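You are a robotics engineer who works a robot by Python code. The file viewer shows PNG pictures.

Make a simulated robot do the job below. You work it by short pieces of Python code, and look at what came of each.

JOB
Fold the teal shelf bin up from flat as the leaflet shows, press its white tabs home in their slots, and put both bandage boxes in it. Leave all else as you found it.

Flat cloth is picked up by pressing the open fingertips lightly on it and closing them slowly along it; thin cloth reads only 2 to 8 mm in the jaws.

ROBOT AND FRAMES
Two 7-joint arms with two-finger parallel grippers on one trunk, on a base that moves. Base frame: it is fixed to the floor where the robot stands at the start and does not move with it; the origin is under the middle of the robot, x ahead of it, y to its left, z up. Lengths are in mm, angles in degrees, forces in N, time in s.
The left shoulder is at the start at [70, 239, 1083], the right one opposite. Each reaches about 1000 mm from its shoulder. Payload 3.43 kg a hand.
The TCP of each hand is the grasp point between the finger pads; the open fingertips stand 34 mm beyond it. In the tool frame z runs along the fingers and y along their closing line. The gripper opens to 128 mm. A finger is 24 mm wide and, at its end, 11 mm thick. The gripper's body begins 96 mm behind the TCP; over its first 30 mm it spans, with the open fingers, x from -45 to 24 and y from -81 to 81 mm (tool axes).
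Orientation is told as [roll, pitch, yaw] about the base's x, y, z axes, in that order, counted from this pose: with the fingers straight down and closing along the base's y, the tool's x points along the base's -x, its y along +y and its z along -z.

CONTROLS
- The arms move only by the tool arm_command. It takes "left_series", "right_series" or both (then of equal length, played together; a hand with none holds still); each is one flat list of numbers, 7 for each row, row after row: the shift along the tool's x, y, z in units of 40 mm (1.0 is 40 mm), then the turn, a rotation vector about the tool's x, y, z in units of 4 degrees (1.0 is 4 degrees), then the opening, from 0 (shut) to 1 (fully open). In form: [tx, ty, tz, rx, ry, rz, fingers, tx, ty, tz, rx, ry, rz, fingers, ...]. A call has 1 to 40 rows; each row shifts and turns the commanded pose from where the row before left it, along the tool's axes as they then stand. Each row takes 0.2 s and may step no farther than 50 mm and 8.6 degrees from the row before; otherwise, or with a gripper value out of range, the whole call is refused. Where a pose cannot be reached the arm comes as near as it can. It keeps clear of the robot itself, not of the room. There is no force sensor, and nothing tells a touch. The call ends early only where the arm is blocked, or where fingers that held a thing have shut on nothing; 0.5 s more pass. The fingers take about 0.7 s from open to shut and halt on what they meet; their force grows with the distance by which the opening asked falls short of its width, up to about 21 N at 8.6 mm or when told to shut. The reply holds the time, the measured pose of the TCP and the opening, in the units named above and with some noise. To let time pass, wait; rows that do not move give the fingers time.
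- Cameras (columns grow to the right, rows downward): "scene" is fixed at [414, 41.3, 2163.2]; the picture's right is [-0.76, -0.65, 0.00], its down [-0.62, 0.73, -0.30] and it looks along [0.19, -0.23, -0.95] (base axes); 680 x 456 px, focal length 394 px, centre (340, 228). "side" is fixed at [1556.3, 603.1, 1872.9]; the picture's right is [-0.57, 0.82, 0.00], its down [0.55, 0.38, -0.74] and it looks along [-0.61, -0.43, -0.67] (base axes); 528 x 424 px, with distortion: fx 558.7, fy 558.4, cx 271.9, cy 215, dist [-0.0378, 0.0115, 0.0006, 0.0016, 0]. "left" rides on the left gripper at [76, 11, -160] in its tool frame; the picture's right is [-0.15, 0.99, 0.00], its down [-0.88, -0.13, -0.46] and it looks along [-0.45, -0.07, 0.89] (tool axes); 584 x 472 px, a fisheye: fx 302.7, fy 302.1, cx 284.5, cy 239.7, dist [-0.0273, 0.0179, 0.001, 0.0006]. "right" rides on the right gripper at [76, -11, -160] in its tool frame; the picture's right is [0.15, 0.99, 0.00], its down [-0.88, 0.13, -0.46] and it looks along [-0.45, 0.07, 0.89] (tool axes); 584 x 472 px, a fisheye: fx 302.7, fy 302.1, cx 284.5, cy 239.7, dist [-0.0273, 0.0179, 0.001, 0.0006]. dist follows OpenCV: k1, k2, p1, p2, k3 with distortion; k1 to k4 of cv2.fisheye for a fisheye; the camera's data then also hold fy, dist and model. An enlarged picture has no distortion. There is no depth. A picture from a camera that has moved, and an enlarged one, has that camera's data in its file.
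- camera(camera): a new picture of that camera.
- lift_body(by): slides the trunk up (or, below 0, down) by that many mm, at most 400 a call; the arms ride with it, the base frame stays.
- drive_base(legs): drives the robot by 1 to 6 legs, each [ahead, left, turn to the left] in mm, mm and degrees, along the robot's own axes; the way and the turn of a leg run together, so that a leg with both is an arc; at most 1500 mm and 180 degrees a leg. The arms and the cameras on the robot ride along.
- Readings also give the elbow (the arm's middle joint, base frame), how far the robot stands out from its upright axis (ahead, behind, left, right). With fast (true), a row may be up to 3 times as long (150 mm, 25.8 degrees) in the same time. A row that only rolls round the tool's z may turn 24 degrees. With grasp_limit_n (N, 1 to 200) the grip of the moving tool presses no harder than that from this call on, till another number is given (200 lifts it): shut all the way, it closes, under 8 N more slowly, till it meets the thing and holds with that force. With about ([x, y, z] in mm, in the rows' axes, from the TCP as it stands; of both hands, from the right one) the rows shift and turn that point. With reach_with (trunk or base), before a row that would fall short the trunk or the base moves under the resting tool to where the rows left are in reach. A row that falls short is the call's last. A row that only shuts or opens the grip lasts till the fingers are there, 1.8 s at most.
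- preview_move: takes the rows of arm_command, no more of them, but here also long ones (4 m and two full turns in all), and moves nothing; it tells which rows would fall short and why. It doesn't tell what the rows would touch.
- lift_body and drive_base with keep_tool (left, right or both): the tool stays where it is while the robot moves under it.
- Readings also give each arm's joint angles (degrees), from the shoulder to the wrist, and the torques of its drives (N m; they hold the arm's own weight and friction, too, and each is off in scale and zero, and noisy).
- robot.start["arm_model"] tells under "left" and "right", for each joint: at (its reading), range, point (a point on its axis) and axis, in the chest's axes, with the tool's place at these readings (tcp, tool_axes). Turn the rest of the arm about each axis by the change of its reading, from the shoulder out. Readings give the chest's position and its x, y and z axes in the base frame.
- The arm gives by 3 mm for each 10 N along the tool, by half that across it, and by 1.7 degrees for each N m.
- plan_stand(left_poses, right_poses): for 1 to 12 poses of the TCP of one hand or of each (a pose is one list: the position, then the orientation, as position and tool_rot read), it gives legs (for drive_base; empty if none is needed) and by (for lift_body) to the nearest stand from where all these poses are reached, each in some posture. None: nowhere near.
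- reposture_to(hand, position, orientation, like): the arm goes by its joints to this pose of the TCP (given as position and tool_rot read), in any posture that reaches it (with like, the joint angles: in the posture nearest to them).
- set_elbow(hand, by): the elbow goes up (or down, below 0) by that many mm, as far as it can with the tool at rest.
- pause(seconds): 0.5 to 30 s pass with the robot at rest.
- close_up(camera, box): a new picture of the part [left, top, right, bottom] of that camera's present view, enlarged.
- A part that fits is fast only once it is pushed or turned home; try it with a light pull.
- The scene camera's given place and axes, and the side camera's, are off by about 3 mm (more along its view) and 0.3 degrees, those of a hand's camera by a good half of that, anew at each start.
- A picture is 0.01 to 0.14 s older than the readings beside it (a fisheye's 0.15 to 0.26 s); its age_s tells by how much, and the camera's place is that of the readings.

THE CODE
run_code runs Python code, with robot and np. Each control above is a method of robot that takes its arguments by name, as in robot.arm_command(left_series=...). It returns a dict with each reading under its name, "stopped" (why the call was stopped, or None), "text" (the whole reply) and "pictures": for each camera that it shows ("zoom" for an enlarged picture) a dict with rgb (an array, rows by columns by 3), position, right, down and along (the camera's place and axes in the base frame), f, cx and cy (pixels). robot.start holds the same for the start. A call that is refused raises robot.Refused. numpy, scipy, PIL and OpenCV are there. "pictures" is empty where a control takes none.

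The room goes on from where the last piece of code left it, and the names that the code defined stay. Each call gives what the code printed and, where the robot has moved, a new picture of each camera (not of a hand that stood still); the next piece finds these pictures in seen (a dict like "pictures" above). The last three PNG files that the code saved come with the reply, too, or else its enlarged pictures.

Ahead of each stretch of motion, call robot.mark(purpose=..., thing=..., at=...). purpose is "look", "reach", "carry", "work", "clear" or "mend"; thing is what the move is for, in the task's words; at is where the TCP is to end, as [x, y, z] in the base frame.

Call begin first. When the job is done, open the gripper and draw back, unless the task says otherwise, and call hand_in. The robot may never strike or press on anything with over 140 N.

Request:
begin()

```text
The code runs in /workdir/runs/start0.
time: 0.0
left_position: [587.8, 448.4, 991.0]
left_tool_rot: [0.0, 0.0, 0.0]
left_width: 127.6
left_joint angles: [87.1, 59.2, -62.2, 93.9, 90.1, -115.2, 34.4]
left_joint torques: [21.36, 0.7, 4.97, 0.81, -0.1, 0.13, -0.03]
left_elbow: [316.5, 593.1, 1086.9]
right_position: [495.7, -164.7, 954.7]
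right_tool_rot: [-0.1, 0.0, 0.0]
right_width: 128.1
right_joint angles: [81.5, 35.5, -59.8, 121.0, 97.1, -115.1, 85.3]
right_joint torques: [20.5, 0.76, 8.85, -0.65, -0.23, 0.08, 0.09]
right_elbow: [433.4, -466.4, 1044.9]
trunk travel left (down, up): [-563.0, 377.0]
robot x, y, heading: [-0.2, -1.4, -0.0]
stands out: [646.0, 299.0, 675.0, 546.0]
chest position: [3.8, 1.3, 1082.4]
chest axes: [[1.0, 0.0, -0.004], [0.0, 1.0, -0.0009], [0.004, 0.0009, 1.0]]
at 0 s; pictures: scene, right, left, side
```

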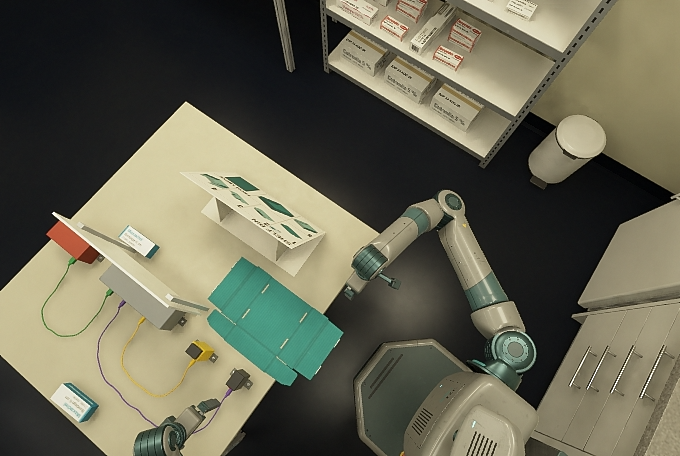

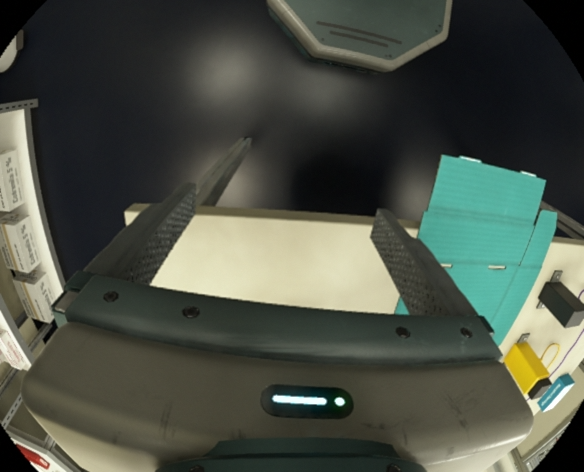

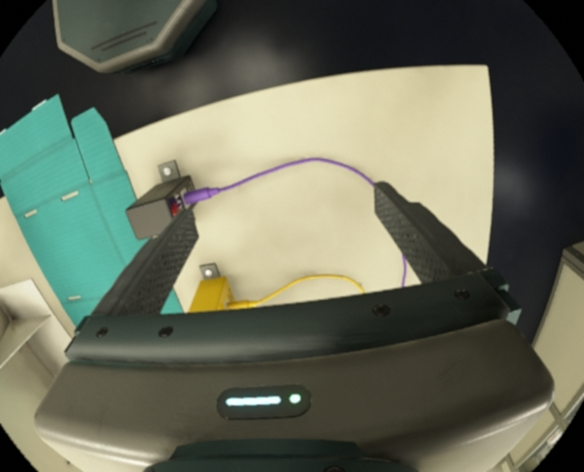

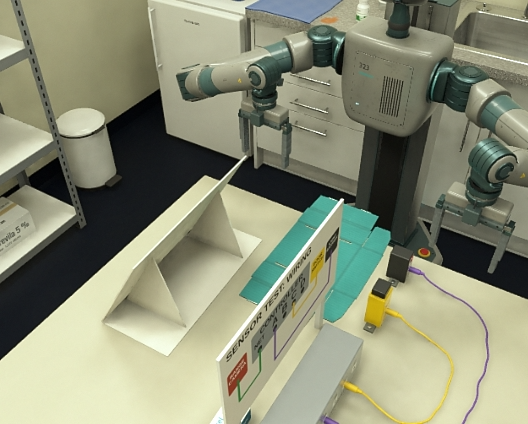

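```python
from PIL import Image
import cv2
def save(a,n): Image.fromarray(np.asarray(a).astype(np.uint8)).save(n)
r=robot.close_up(camera="scene", box=[170,150,340,280]); z=r['pictures']['zoom']; print(z['rgb'].shape, {k:v for k,v in z.items() if k!='rgb'}); save(z['rgb'],'a.png')
r=robot.close_up(camera="scene", box=[195,245,355,395]); z=r['pictures']['zoom']; save(z['rgb'],'b.png')
print(robot.start.keys()); print(robot.start['arm_model'])
print(r['text'])
```

```text
(456, 680, 3) {'position': array([ 414. ,   41.3, 2163.2]), 'right': array([-0.7606, -0.6493,  0.    ]), 'down': array([-0.6199,  0.7261, -0.2974]), 'along': array([ 0.1931, -0.2262, -0.9547]), 'f': 1380.9, 'cx': 638.2, 'cy': 273.6, 'age_s': 0.067}
dict_keys(['stopped', 'text', 'time', 'left_position', 'left_tool_rot', 'left_width', 'left_joint angles', 'left_joint torques', 'left_elbow', 'right_position', 'right_tool_rot', 'right_width', 'right_joint angles', 'right_joint torques', 'right_elbow', 'trunk travel left (down, up)', 'robot x, y, heading', 'stands out', 'chest position', 'chest axes', 'pictures', 'arm_model'])
{'left': {'at': [87.14, 59.21, -62.22, 93.94, 90.09, -115.24, 34.37], 'range': [[-66.0, 170.0], [-23.0, 147.0], [-147.0, 147.0], [2.0, 144.0], [-164.0, 164.0], [-115.0, 115.0], [-172.0, 172.0]], 'point': [[65.6, 162.3, 0.8], [65.6, 238.5, 0.8], [131.4, 348.9, -2.1], [310.2, 591.7, 5.1], [408.7, 563.6, 51.8], [578.9, 446.6, 150.4], [579.3, 446.6, 95.4]], 'axis': [[0.0, -1.0, -0.0009], [0.046, -0.0009, 0.9989], [-0.5114, -0.859, 0.0228], [0.3593, -0.2378, -0.9024], [-0.7436, 0.5113, -0.4308], [-0.5644, -0.8255, -0.0055], [-0.0072, -0.0017, 1.0]], 'slides': [False, False, False, False, False, False, False], 'tcp': [580.6, 447.0, -85.6], 'tool_axes': [[-1.0, -0.0001, -0.0072], [-0.0001, 1.0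, 0.0017], [0.0072, 0.0017, -1.0]]}, 'right': {'at': [81.49, 35.47, -59.85, 121.04, 97.07, -115.08, 85.26], 'range': [[-66.0, 170.0], [-23.0, 147.0], [-147.0, 147.0], [2.0, 144.0], [-164.0, 164.0], [-115.0, 115.0], [-172.0, 172.0]], 'point': [[65.6, -164.3, 0.5], [65.6, -240.4, 0.4], [169.2, -315.0, -14.7], [429.5, -466.0, -36.2], [469.3, -373.2, 13.5], [485.8, -166.6, 110.9], [486.2, -166.6, 55.9]], 'axis': [[0.0, -1.0, -0.0009], [-0.144, 0.0009, -0.9896], [0.806, -0.5801, -0.1178], [-0.1639, -0.4099, 0.8973], [0.0718, 0.9022, 0.4253], [0.9965, -0.0827, 0.0071], [0.0072, 0.0009, -1.0]], 'slides': [False, False, False, False, False, False, False], 'tcp': [487.5, -166.4, -125.1], 'tool_axes': [[-1.0, 0.0001, -0.0072], [0.0001, 1.0, 0.0009], [0.0072, 0.0009, -1.0]]}}
3.04 times; it has an f, cx and cy of its own
at 0 s; pictures: a.png, b.png
```

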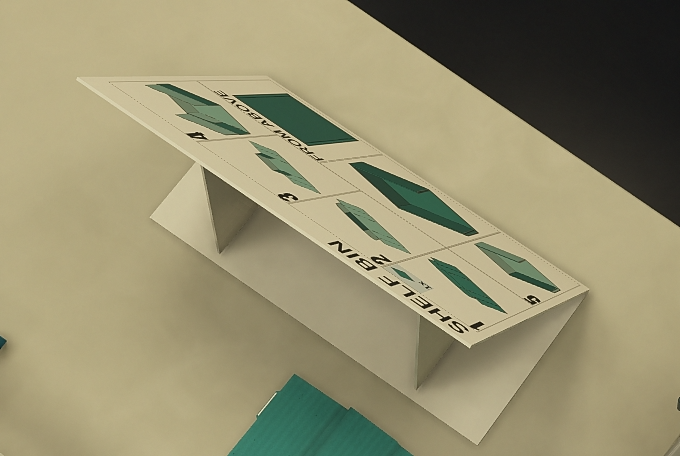

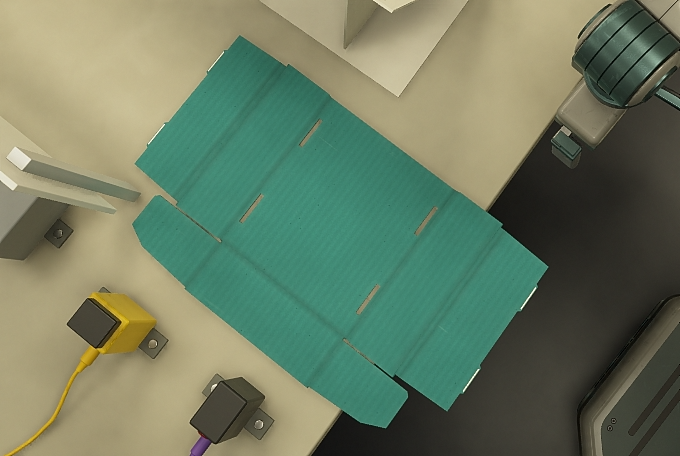

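```python
def ray(p,u,v):
    u=np.asarray(u,float);v=np.asarray(v,float)
    f=p['f'];fy=p.get('fy',f)
    x=(u-p['cx'])/f;y=(v-p['cy'])/fy
    if p.get('dist') is not None and len(p['dist']):
        K=np.array([[f,0,p['cx']],[0,fy,p['cy']],[0,0,1]]);pts=np.array([[[float(u),float(v)]]])
        if 'fish' in str(p.get('model','')): q=cv2.fisheye.undistortPoints(pts,K,np.array(p['dist'],float))
        else: q=cv2.undistortPoints(pts,K,np.array(p['dist'],float))
        x,y=q[0,0]
    d=np.array(p['right'])*x+np.array(p['down'])*y+np.array(p['along'])
    return np.array(p['position'],float),d/np.linalg.norm(d)
def onz(p,u,v,z):
    o,d=ray(p,u,v);return o+d*(z-o[2])/d[2]
def proj(p,P):
    P=np.asarray(P,float);sh=P.shape[:-1];P=P.reshape(-1,3)-np.array(p['position'])
    c=np.stack([P@np.array(p['right']),P@np.array(p['down']),P@np.array(p['along'])],-1)
    f=p['f'];fy=p.get('fy',f)
    x=c[:,0]/c[:,2];y=c[:,1]/c[:,2]
    if p.get('dist') is not None and len(p['dist']):
        k=p['dist']
        if 'fish' in str(p.get('model','')):
            r=np.hypot(c[:,0],c[:,1]);th=np.arctan2(r,c[:,2]);td=th*(1+k[0]*th**2+k[1]*th**4+k[2]*th**6+k[3]*th**8)
            x=c[:,0]/np.maximum(r,1e-9)*td;y=c[:,1]/np.maximum(r,1e-9)*td
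        else:
            r2=x*x+y*y;g=1+k[0]*r2+k[1]*r2**2+k[4]*r2**3
            x,y=x*g+2*k[2]*x*y+k[3]*(r2+2*x*x),y*g+k[2]*(r2+2*y*y)+2*k[3]*x*y
    return np.stack([x*f+p['cx'],y*fy+p['cy']],-1).reshape(*sh,2)
def tri(*rs):
    A=np.zeros((3,3));b=np.zeros(3)
    for o,d in rs:
        M=np.eye(3)-np.outer(d,d);A+=M;b+=M@o
    x=np.linalg.solve(A,b)
    return x,[round(float(np.linalg.norm(np.cross(x-o,d))),1) for o,d in rs]
def zoom(cam,box): return robot.close_up(camera=cam,box=[int(b) for b in box])['pictures']['zoom']
S0=robot.start['pictures']
print({k:{a:b for a,b in v.items() if a!='rgb'} for k,v in S0.items()})
zl=zoom("scene",[170,150,340,280])
cor=[(473,346),(77,77),(268,77),(589,289)] # TL,TR,BR,BL
rays=[ray(zl,*c) for c in cor]
W,H=1800,900
acc=np.zeros((H,W,3));wt=np.zeros((H,W,1))
for box in ([175,160,275,227],[205,175,305,242],[235,190,335,257]):
  for k in range(3):
    z=zoom("scene",box)
    pts=np.array([proj(z,o+d*1000) for o,d in rays],np.float32)
    M=cv2.getPerspectiveTransform(pts,np.float32([[0,0],[W,0],[W,H],[0,H]]))
    acc+=cv2.warpPerspective(z['rgb'].astype(np.float32),M,(W,H),flags=cv2.INTER_CUBIC)
    wt+=cv2.warpPerspective(np.ones(z['rgb'].shape[:2],np.float32),M,(W,H),flags=cv2.INTER_CUBIC)[...,None]
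leaf=np.clip(acc/np.maximum(wt,1e-3)*1.3,0,255)
save(leaf,'a.png')
```

```text
{'scene': {'position': array([ 414. ,   41.3, 2163.2]), 'right': array([-0.7606, -0.6493,  0.    ]), 'down': array([-0.6199,  0.7261, -0.2974]), 'along': array([ 0.1931, -0.2262, -0.9547]), 'f': 393.7, 'cx': 340.0, 'cy': 228.0, 'age_s': 0.067}, 'right': {'position': array([ 418.8, -175.1, 1112. ]), 'right': array([-0.1464,  0.9892, -0.001 ]), 'down': array([0.8809, 0.1309, 0.4549]), 'along': array([ 0.4501,  0.0658, -0.8906]), 'f': 302.7, 'cx': 284.5, 'cy': 239.7, 'fy': 302.1, 'dist': array([-0.0273,  0.0179,  0.001 ,  0.0006]), 'model': 'fisheye', 'age_s': 0.24}, 'left': {'position': array([ 513. ,  459.4, 1150.7]), 'right': array([ 1.464e-01,  9.892e-01, -9.000e-04]), 'down': array([ 0.8812, -0.13  ,  0.4545]), 'along': array([ 0.4495, -0.0674, -0.8907]), 'f': 302.7, 'cx': 284.5, 'cy': 239.7, 'fy': 302.1, 'dist': array([-0.0273,  0.0179,  0.001 ,  0.0006]), 'model': 'fisheye', 'age_s': 0.192}, 'side': {'position': array([1556.3,  603.1, 1872.9]), 'right': array([-0.5738,  0.819 ,  0.    ]), 'down': array([ 0.547 ,  0.3832, -0.7443]), 'along': array([-0.6096, -0.4271, -0.6679]), 'f': 558.7, 'cx': 271.9, 'cy': 215.0, 'fy': 558.4, 'dist': array([-0.0378,  0.0115,  0.0006,  0.0016,  0.    ]), 'model': 'radial', 'age_s': 0.045}}
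at 0 s; pictures: a.png
```

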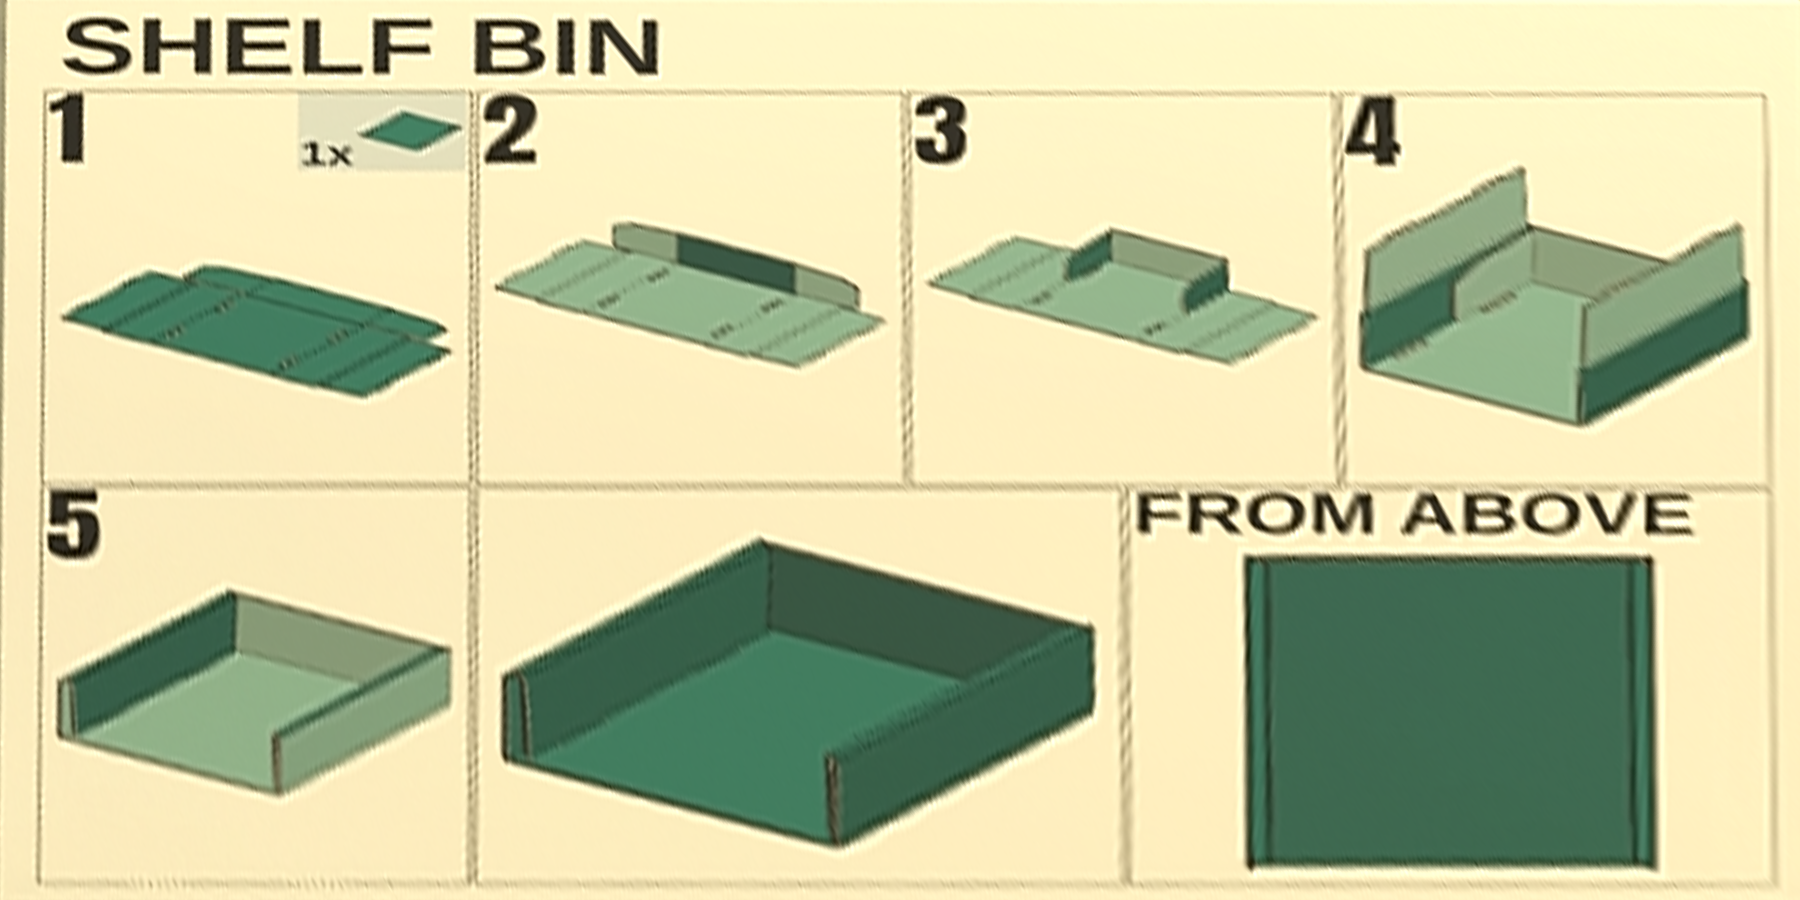

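```python
zs=zoom("side",[230,180,420,335]); save(cv2.resize(zs['rgb'],None,fx=2,fy=2,interpolation=cv2.INTER_CUBIC),'a.png')
zr=zoom("right",[390,140,584,350]); save(cv2.resize(zr['rgb'],None,fx=2,fy=2,interpolation=cv2.INTER_CUBIC),'b.png')
zlf=zoom("left",[0,80,230,340]); save(cv2.resize(zlf['rgb'],None,fx=2,fy=2,interpolation=cv2.INTER_CUBIC),'c.png')
for z in (zs,zr,zlf): print({a:b for a,b in z.items() if a!='rgb'})
```

```text
{'position': array([1556.3,  603.1, 1872.9]), 'right': array([-0.5738,  0.819 ,  0.    ]), 'down': array([ 0.547 ,  0.3832, -0.7443]), 'along': array([-0.6096, -0.4271, -0.6679]), 'f': 1527.1, 'cx': 118.5, 'cy': 95.8, 'age_s': 0.045}
{'position': array([ 418.8, -175.1, 1112. ]), 'right': array([-0.1464,  0.9892, -0.001 ]), 'down': array([0.8809, 0.1309, 0.4549]), 'along': array([ 0.4501,  0.0658, -0.8906]), 'f': 445.2, 'cx': -162.5, 'cy': 276.7, 'age_s': 0.24}
{'position': array([ 513. ,  459.4, 1150.7]), 'right': array([ 1.464e-01,  9.892e-01, -9.000e-04]), 'down': array([ 0.8812, -0.13  ,  0.4545]), 'along': array([ 0.4495, -0.0674, -0.8907]), 'f': 399.6, 'cx': 656.8, 'cy': 371.9, 'age_s': 0.192}
at 0 s; pictures: a.png, b.png, c.png
```

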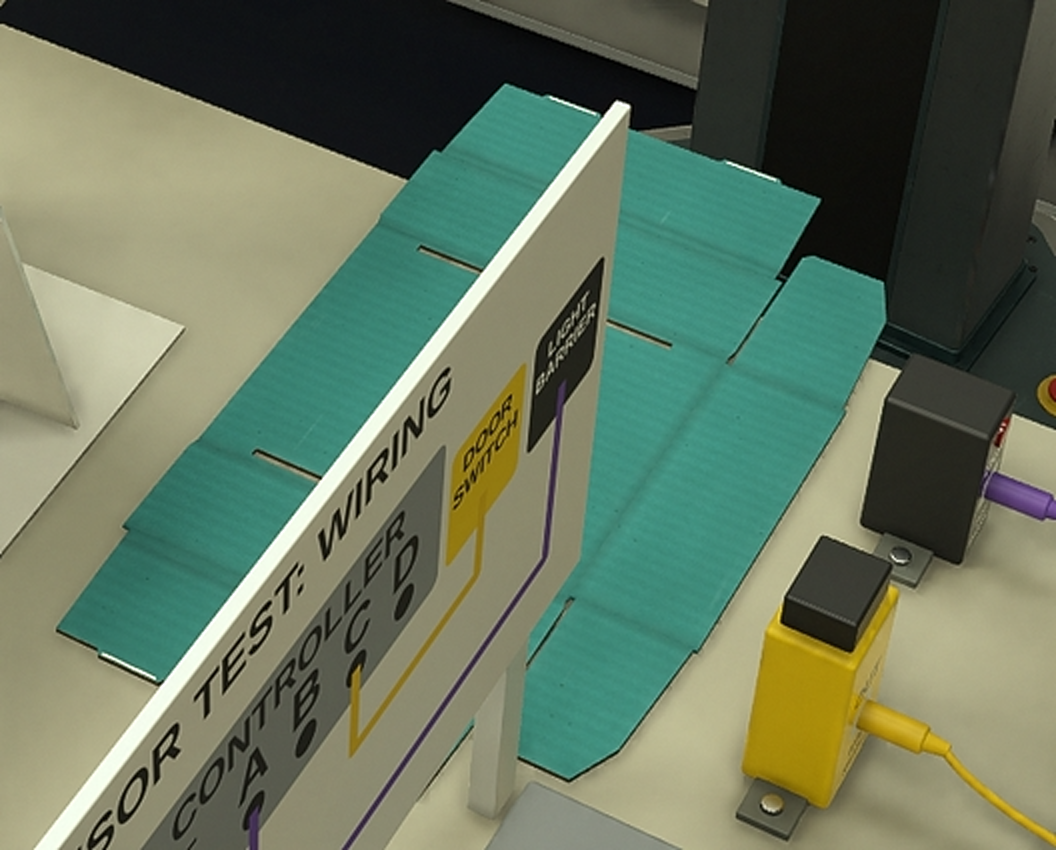

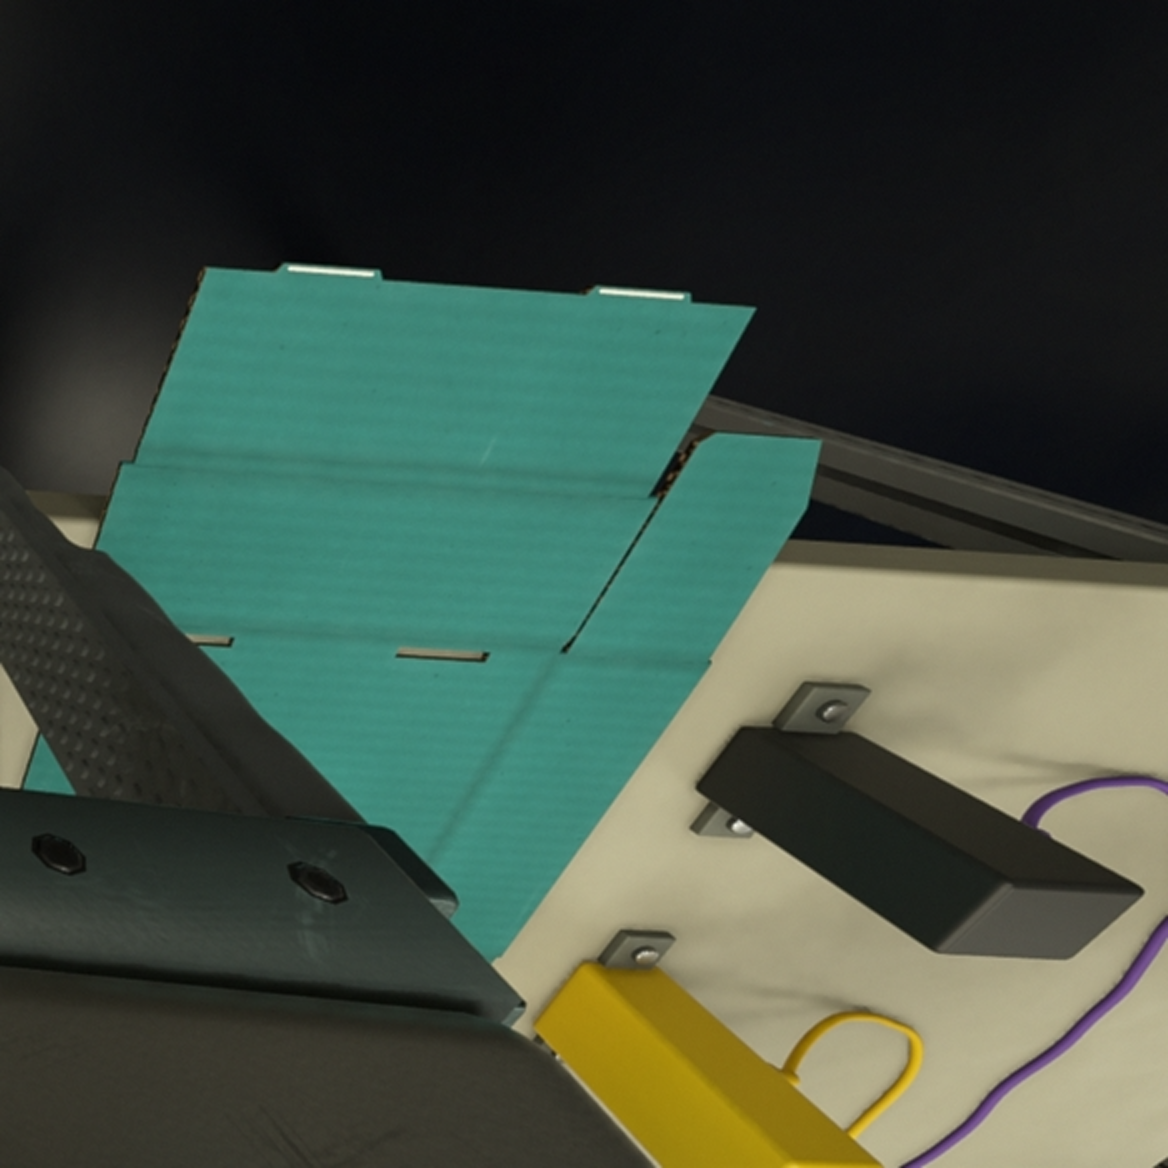

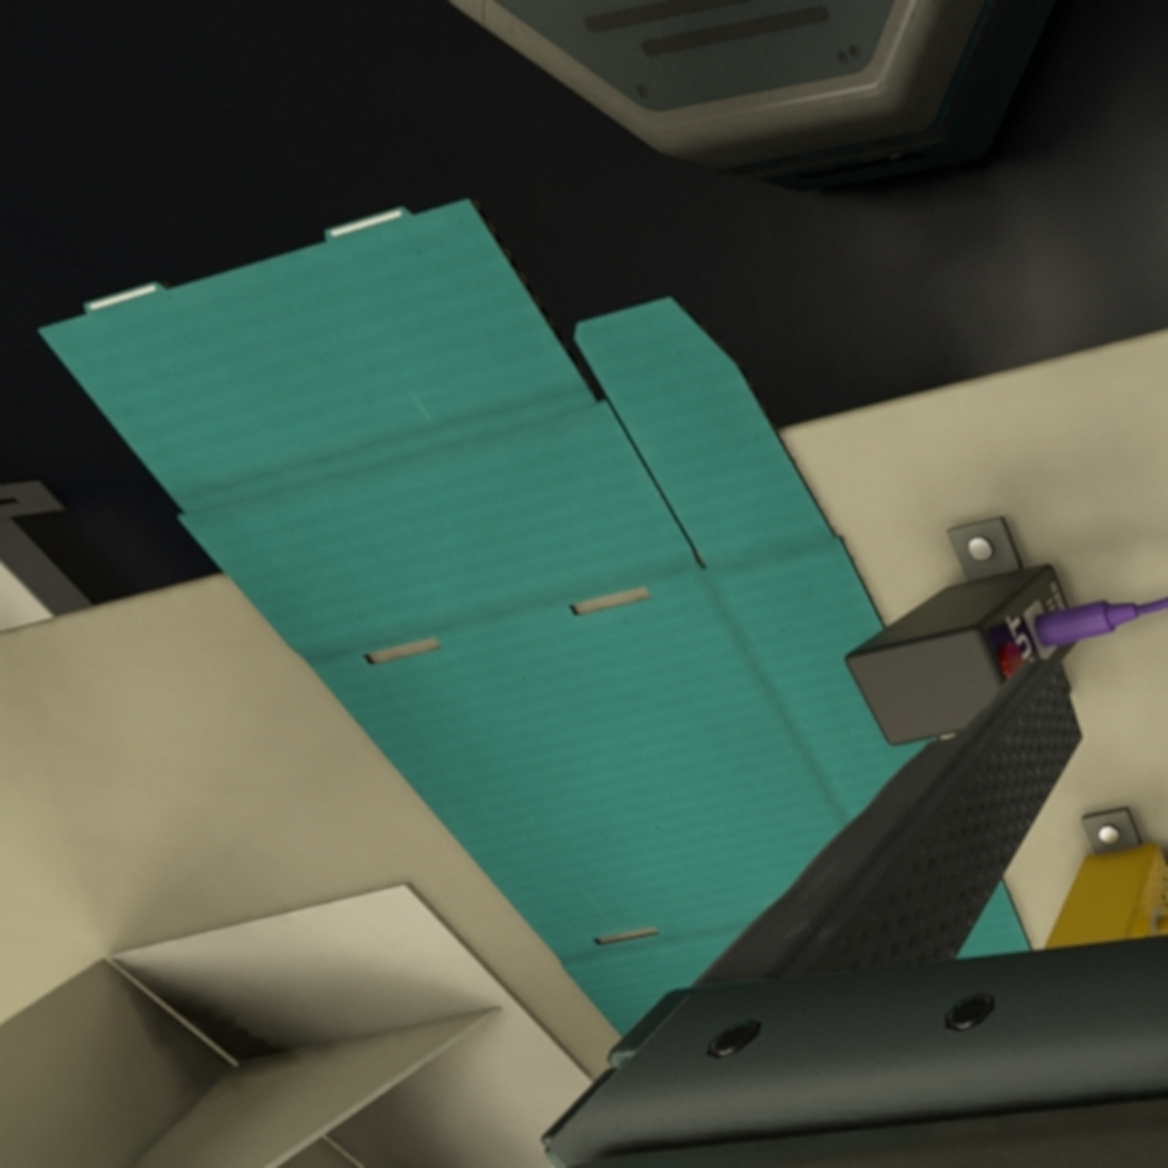

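```python
zb=zoom("scene",[195,245,355,395])
h=lambda z,u,v: ray(z,u/2,v/2)
P={
'flapFront':[ray(zb,547.5,267),h(zs,505,84),h(zr,205,268),h(zlf,38,329)],
'flapBack':[ray(zb,447,411),h(zs,821,199),h(zr,757,307),h(zlf,470,199)],
'earTip':[ray(zb,387,428),h(zs,884,282),h(zr,821,440),h(zlf,671,297)],
'notch':[ray(zb,501,224),h(zs,433,151),h(zr,122,463),h(zlf,178,518)],
'cut':[ray(zb,344,339),h(zs,729,363),h(zr,565,653),h(zlf,703,568)],
'farflapFront':[ray(zb,240,36),h(zs,56,630)],
'farear':[ray(zb,133,224),h(zs,570,779)],
}
for k,v in P.items(): print(k,tri(*v), tri(*v[:2])[0].round(1), tri(*v[2:])[0].round(1) if len(v)>2 else '')
```

```text
flapFront (array([441.72011977,  -4.57567529, 820.23282007]), [3.8, 2.5, 1.6, 0.3]) [441.   -5.8 818.1] [441.8  -3.2 821. ]
flapBack (array([427.46984702, 176.05591607, 819.54735065]), [4.5, 3.0, 1.8, 1.2]) [426.4 175.  817.3] [427.9 177.7 820.3]
earTip (array([464.87180807, 229.62640123, 819.09579986]), [4.9, 3.5, 1.8, 1.6]) [463.1 228.7 816. ] [465.6 231.2 820.1]
notch (array([509.68257712,  -6.4682464 , 820.30131803]), [3.6, 2.0, 2.6, 0.9]) [509.5  -7.8 818.2] [509.3  -4.8 821.3]
cut (array([559.43077584, 193.75329798, 819.67380021]), [4.4, 3.0, 2.3, 1.6]) [558.3 192.7 816.3] [559.5 195.3 821. ]
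farflapFront (array([878.10865954,  26.93712984, 814.88293359]), [1.8, 1.8]) [878.1  26.9 814.9] 
farear (array([817.86632526, 255.71859734, 814.60550191]), [3.1, 3.1]) [817.9 255.7 814.6]
at 0 s; pictures: 017_zoom.png
```

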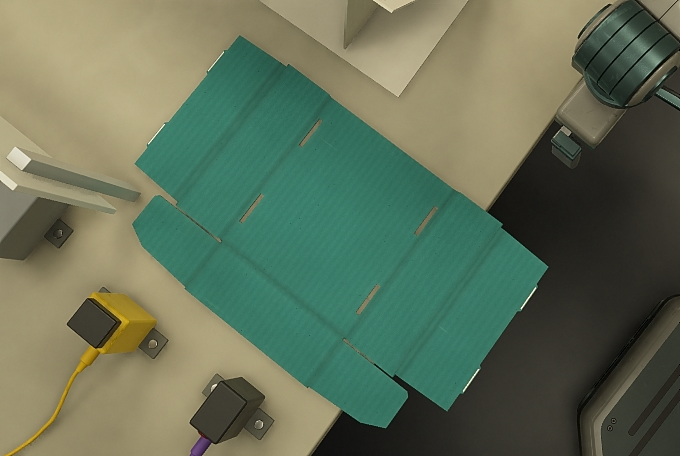

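```python
def ortho(p,x0,x1,y0,y1,z,s=2,grid=50,gain=1.2):
    # up = +x, left = +y
    xs=np.arange(x1,x0,-1/s);ys=np.arange(y1,y0,-1/s)
    X,Y=np.meshgrid(xs,ys,indexing='ij')
    uv=proj(p,np.stack([X,Y,np.full_like(X,z)],-1)).astype(np.float32)-0.5
    im=cv2.remap(p['rgb'],uv[...,0],uv[...,1],cv2.INTER_CUBIC)
    im=np.clip(im*gain,0,255).astype(np.uint8);ov=im.copy()
    if grid:
        for x in np.arange(np.ceil(x0/grid)*grid,x1,grid):
            r=int(round((x1-x)*s));cv2.line(ov,(0,r),(im.shape[1],r),(255,0,0),1)
        for y in np.arange(np.ceil(y0/grid)*grid,y1,grid):
            c=int(round((y1-y)*s));cv2.line(ov,(c,0),(c,im.shape[0]),(255,0,0),1)
        im=cv2.addWeighted(im,0.65,ov,0.35,0)
        for x in np.arange(np.ceil(x0/grid)*grid,x1,grid):
            r=int(round((x1-x)*s));cv2.putText(im,'%d'%x,(2,r-2),0,0.45,(255,60,255),1)
        for y in np.arange(np.ceil(y0/grid)*grid,y1,grid):
            c=int(round((y1-y)*s));cv2.putText(im,'%d'%y,(c+2,12),0,0.45,(255,60,255),1)
    return im
zw=zoom("scene",[0,90,400,456])
save(ortho(zw,350,1350,-450,750,817,1),'a.png')
save(ortho(zb,400,920,-80,360,820,2.5,20),'b.png')
save(cv2.resize(zoom("side",[0,150,528,424])['rgb'],None,fx=2,fy=2,interpolation=cv2.INTER_CUBIC),'c.png')
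```

```text
at 0 s; pictures: a.png, b.png, c.png
```

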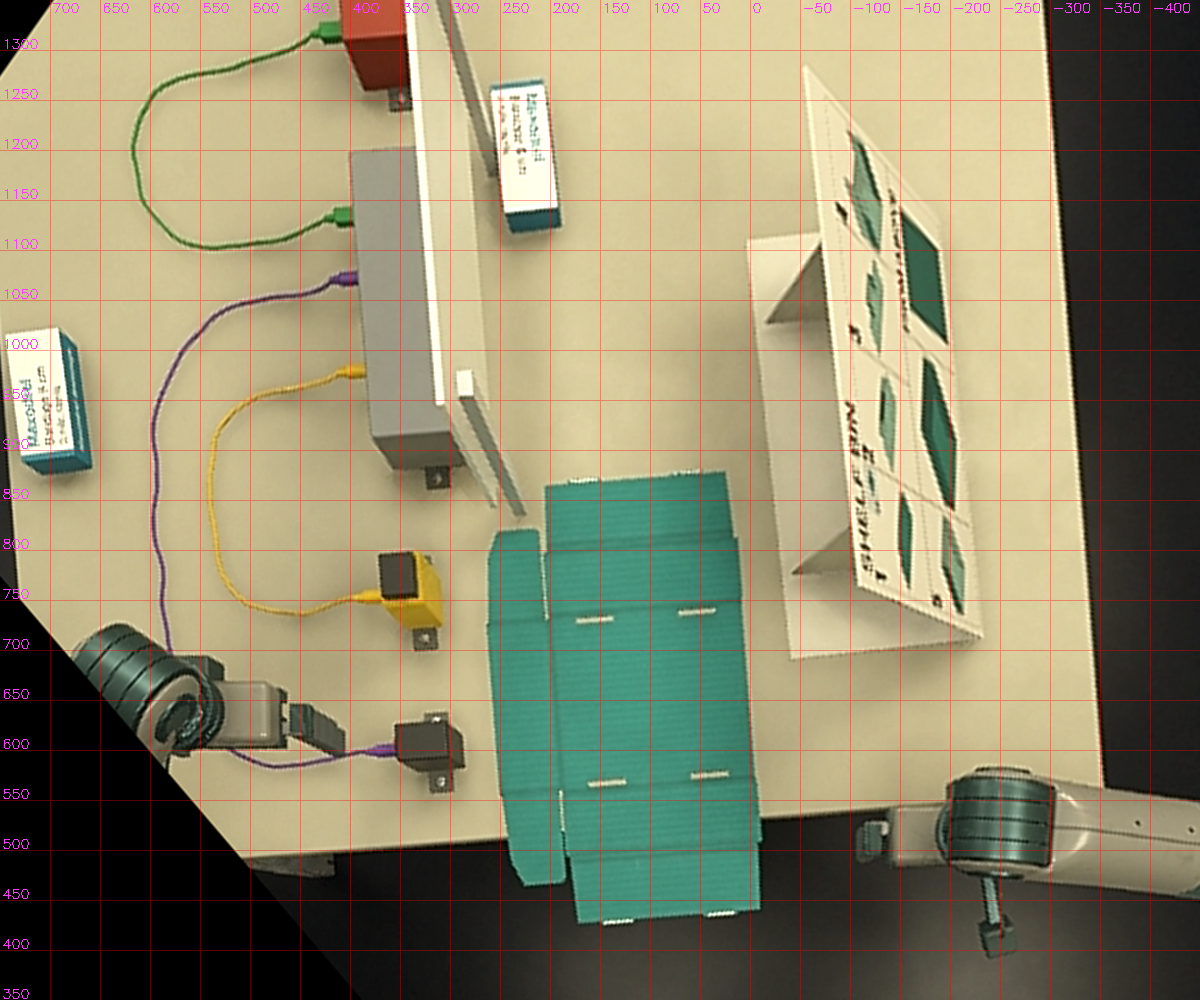

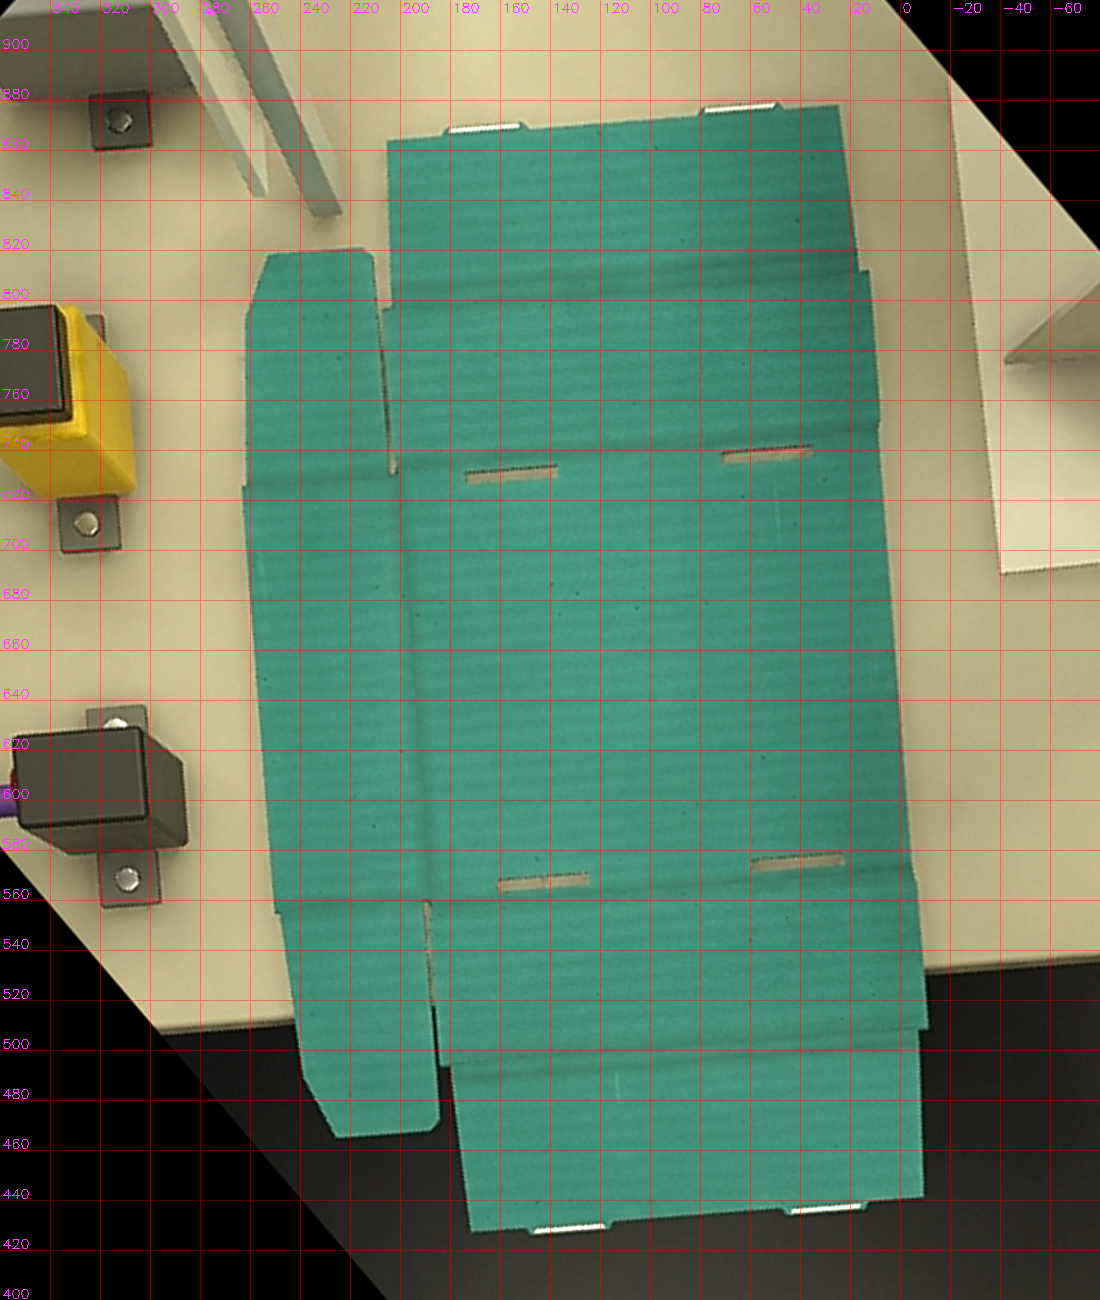

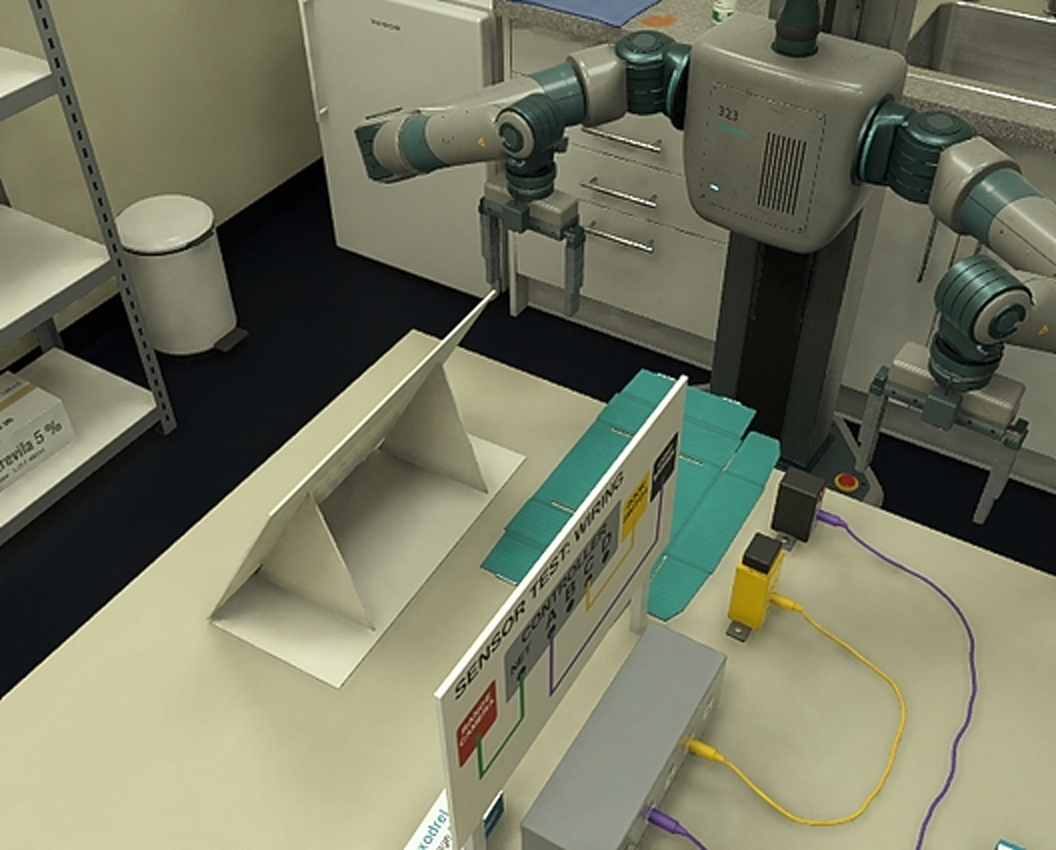

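```python
zsw=zoom("side",[0,150,528,424])
za=zoom("scene",[30,190,270,400]); save(cv2.resize(za['rgb'],None,fx=2,fy=2,interpolation=cv2.INTER_CUBIC),'a.png')
zb1=zoom("scene",[100,210,190,270]); zb2=zoom("scene",[30,372,120,432])
save(np.vstack([zb1['rgb'],zb2['rgb']]),'b.png')
g1=zoom("side",[200,50,340,180]);g2=zoom("side",[410,130,528,280])
save(cv2.resize(np.hstack([g1['rgb'],g2['rgb']]),None,fx=1.7,fy=1.7,interpolation=cv2.INTER_CUBIC) if g1['rgb'].shape[0]==g2['rgb'].shape[0] else np.vstack([g1['rgb'],g2['rgb']]),'c.png')
print('leaf TL',tri(ray(zl,473,346),h(zsw,494,290)))
print('leaf TR',tri(ray(zl,77,77),h(zsw,272,515)))
print('leaf base',tri(ray(zl,478,444),h(zsw,526,457)),tri(ray(zl,150,217),h(zsw,339,687)))
```

```text
leaf TL (array([ 693.61784589,  -80.20043132, 1080.84752541]), [1.9, 1.9])
leaf TR (array([1113.19405503,  -34.61756244, 1080.02544512]), [2.5, 2.5])
leaf base (array([690.76082244, -39.27574868, 816.55956174]), [3.0, 3.0]) (array([1108.5542336 ,    5.35350082,  817.65241508]), [2.1, 2.1])
at 0 s; pictures: a.png, b.png, c.png
```

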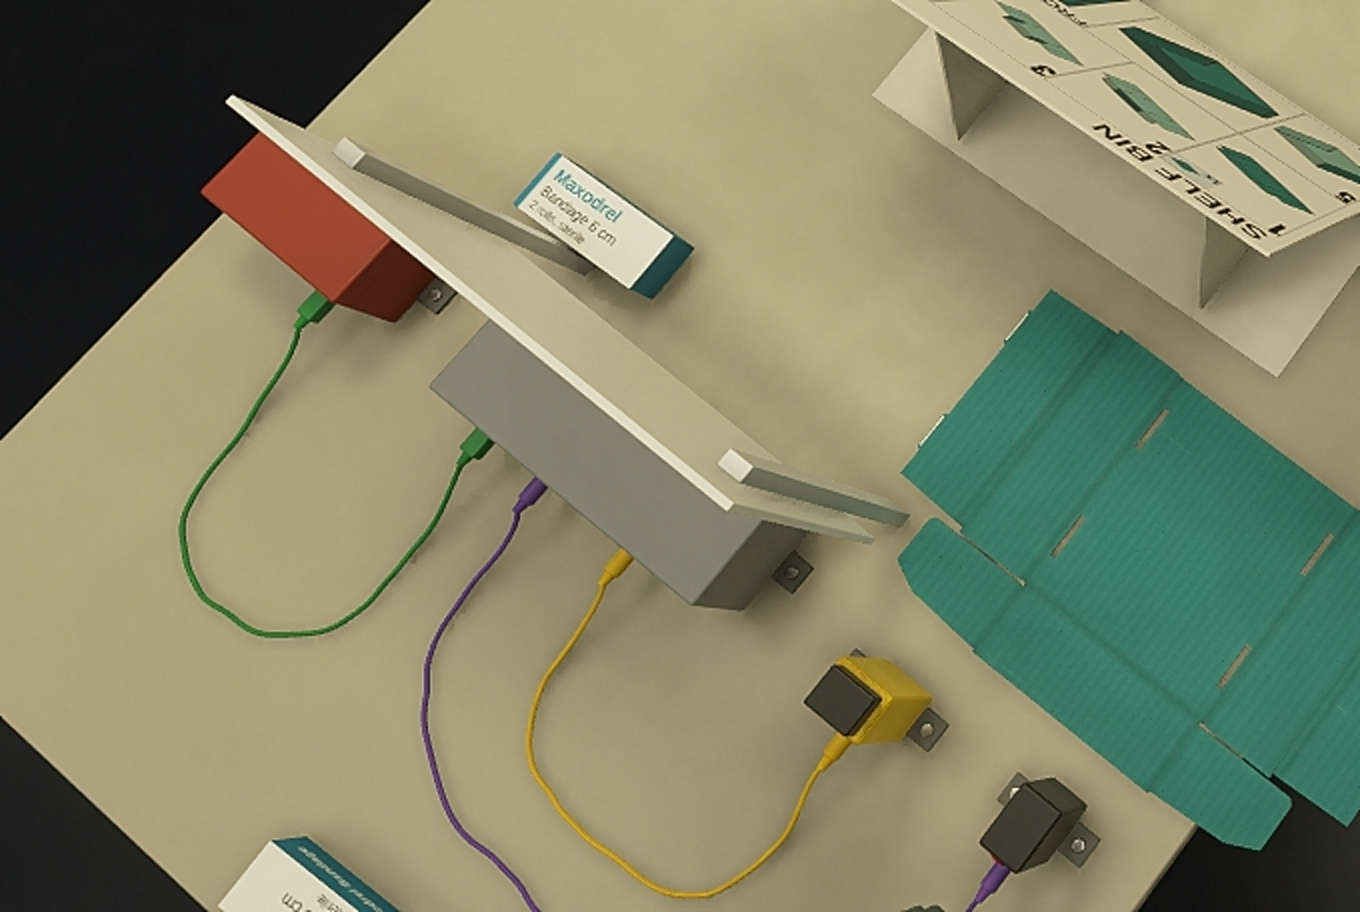

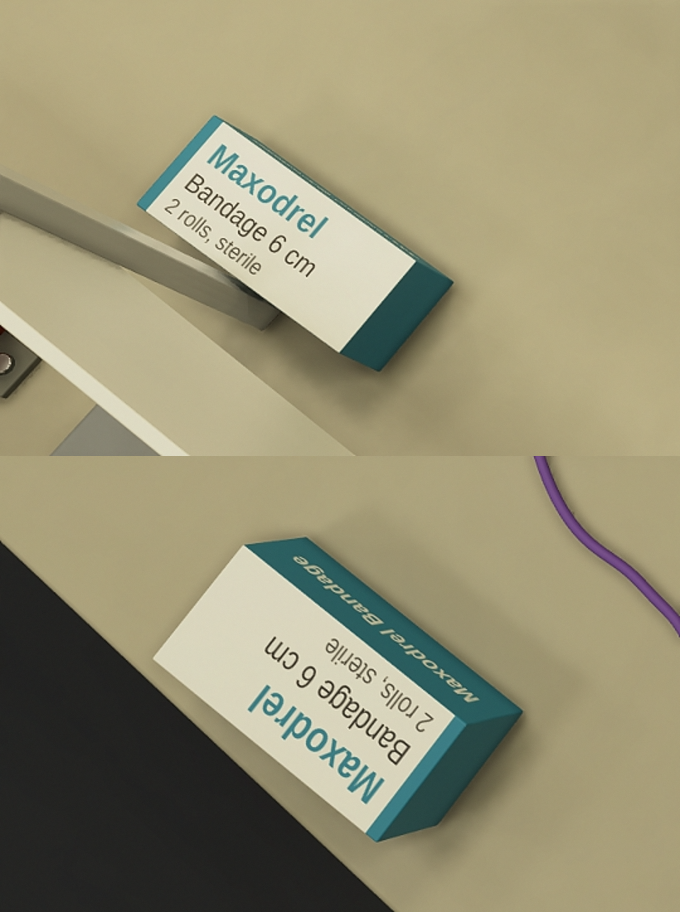

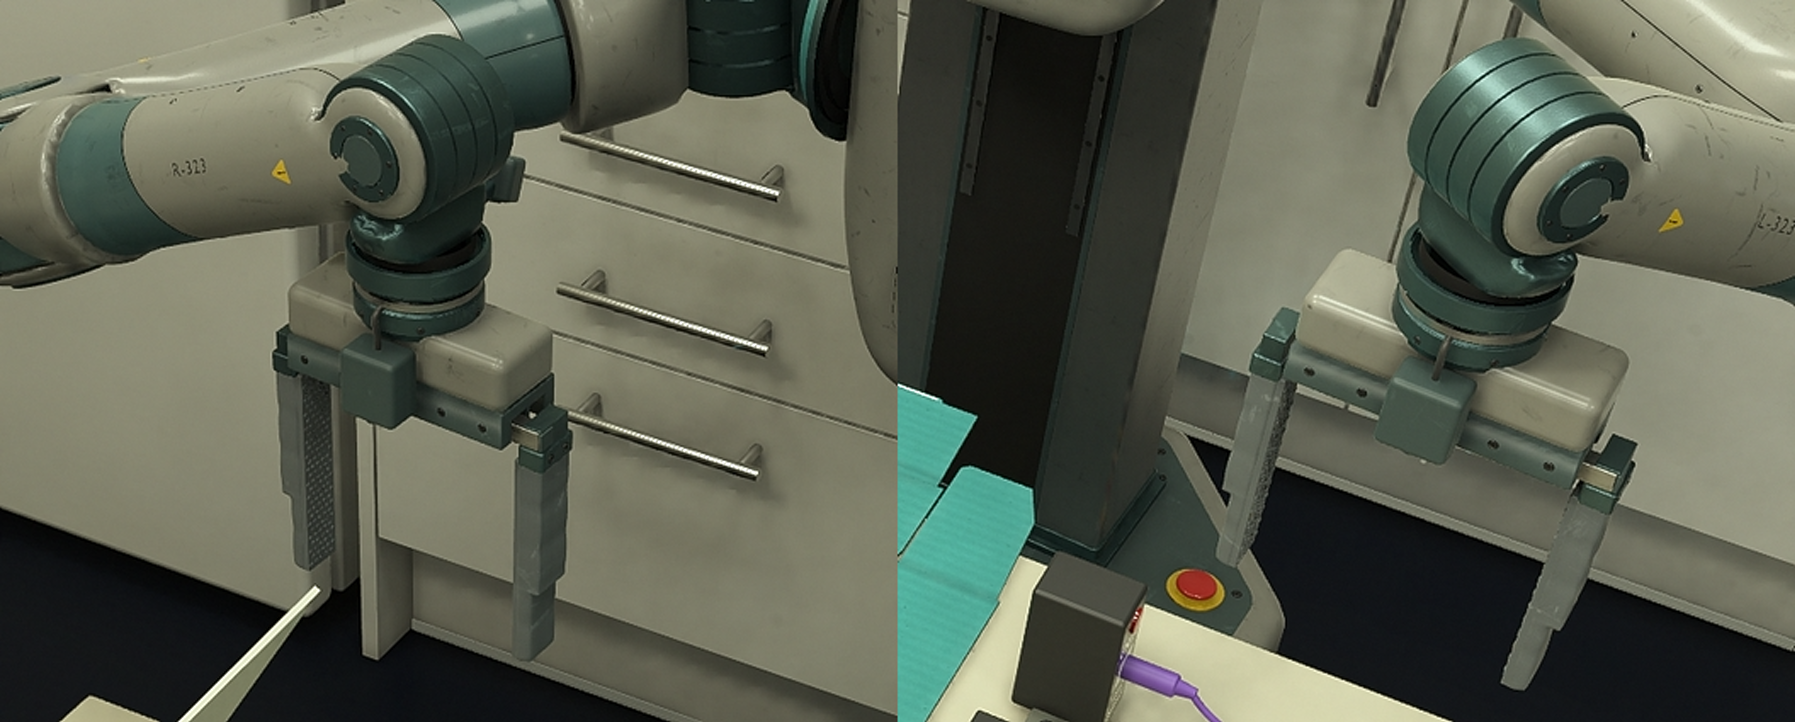

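```python
np.set_printoptions(precision=1,suppress=True,linewidth=160)
print('sign near top',tri(h(za,730,507),h(zs,621,105)))
print('sign far top',tri(h(za,230,99),h(zsw,441,694)))
print('black top',tri(h(za,1018,871),h(zs,1014,393)),tri(h(za,1017,789),h(zs,886,403)))
print('yellow top',tri(h(za,851,735),h(zs,891,564)),tri(h(za,835,664),h(zs,783,598)))
print('post base',onz(za,910/2,515/2,817),onz(za,901/2,527/2,817),onz(za,585/2,275/2,817))
for n,z,bot,top in (('b1',zb1,[(453,282),(379,372)],[(416,261),(339,352),(137,204),(215,115)]),('b2',zb2,[(523,256),(441,368),(307,81)],[(466,268),(379,386),(245,89),(152,202)])):
    print(n,[onz(z,*q,817) for q in bot])
    for zz in (855,860,865): print(zz,[onz(z,*q,zz) for q in top])
from scipy.spatial.transform import Rotation as Rot, Slerp
from scipy.optimize import least_squares
AM=robot.start['arm_model']
R0=np.diag([-1.,1,-1])
def rpy2R(r): return Rot.from_euler('xyz',r,degrees=True).as_matrix()@R0
def R2rpy(R): return Rot.from_matrix(R@R0).as_euler('xyz',degrees=True)
def rot(ax,deg):
    ax=np.array(ax,float);ax/=np.linalg.norm(ax);a=np.radians(deg)
    K=np.array([[0,-ax[2],ax[1]],[ax[2],0,-ax[0]],[-ax[1],ax[0],0]])
    return np.eye(3)+np.sin(a)*K+(1-np.cos(a))*K@K
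ST=dict(robot.start)
def fk(hand,q,chest=None):
    m=AM[hand]
    if chest is None: chest=(np.array(ST['chest position']),np.array(ST['chest axes']).T)
    t,R=chest[0].copy(),chest[1].copy();pts=[];axs=[]
    for i in range(7):
        p=np.array(m['point'][i]);pts.append(R@p+t);axs.append(R@np.array(m['axis'][i]))
        Ri=rot(m['axis'][i],q[i]-m['at'][i]);t=t+R@(p-Ri@p);R=R@Ri
    return R@np.array(m['tcp'])+t,R@np.array(m['tool_axes']).T,np.array(pts),np.array(axs)
for hd in ('left','right'):
    p,R,pts,_=fk(hd,ST[hd+'_joint angles']);print(p,R2rpy(R),ST[hd+'_position'],pts[3],pts[5])
import inspect
print([m for m in dir(robot) if not m.startswith('_')])
```

```text
sign near top (array([ 804.4,  240.1, 1174.7]), [1.6, 1.6])
sign far top (array([1221.6,  272.6, 1174.5]), [1.9, 1.9])
black top (array([578.5, 336.2, 896.4]), [3.9, 3.9]) (array([617.4, 295.7, 898.8]), [0.8, 0.8])
yellow top (array([724.2, 343.1, 922.6]), [3.7, 3.7]) (array([766.9, 316.6, 924.4]), [2.7, 2.7])
post base [835.9 223.7 817. ] [834.5 234.6 817. ] [1174.1  261.2  817. ]
b1 [array([1123.5,  188.6,  817. ]), array([1117.2,  239.7,  817. ])]
855 [array([1123.7,  188.8,  855. ]), array([1118. ,  239.7,  855. ]), array([1241.1,  253.6,  855. ]), array([1246.9,  202.3,  855. ])]
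860 [array([1121. ,  188.2,  860. ]), array([1115.3,  238.9,  860. ]), array([1238. ,  252.8,  860. ]), array([1243.8,  201.7,  860. ])]
865 [array([1118.3,  187.6,  865. ]), array([1112.7,  238.2,  865. ]), array([1234.8,  252. ,  865. ]), array([1240.6,  201.1,  865. ])]
b2 [array([881.9, 657.8, 817. ]), array([874.2, 706.9, 817. ]), array([1004.7,  673.4,  817. ])]
855 [array([882.6, 658.2, 855. ]), array([874.8, 708.3, 855. ]), array([1004.9,  674. ,  855. ]), array([999. , 725.2, 855. ])]
860 [array([880.9, 655.8, 860. ]), array([873.1, 705.8, 860. ]), array([1002.7,  671.6,  860. ]), array([996.8, 722.6, 860. ])]
865 [array([879.1, 653.5, 865. ]), array([871.3, 703.2, 865. ]), array([1000.4,  669.2,  865. ]), array([994.6, 720. , 865. ])]
[584.2 448.1 993.8] [-0.  -0.2  0.1] [587.8, 448.4, 991.0] [ 314.1  593.  1085.6] [ 583.5  448.2 1229.8]
[ 491.  -165.5  955.8] [ 0.  -0.2 -0.1] [495.7, -164.7, 954.7] [ 433.  -464.9 1045. ] [ 490.2 -165.6 1191.9]
['Refused', 'start']
at 0 s; pictures: none, as the robot has not moved
```

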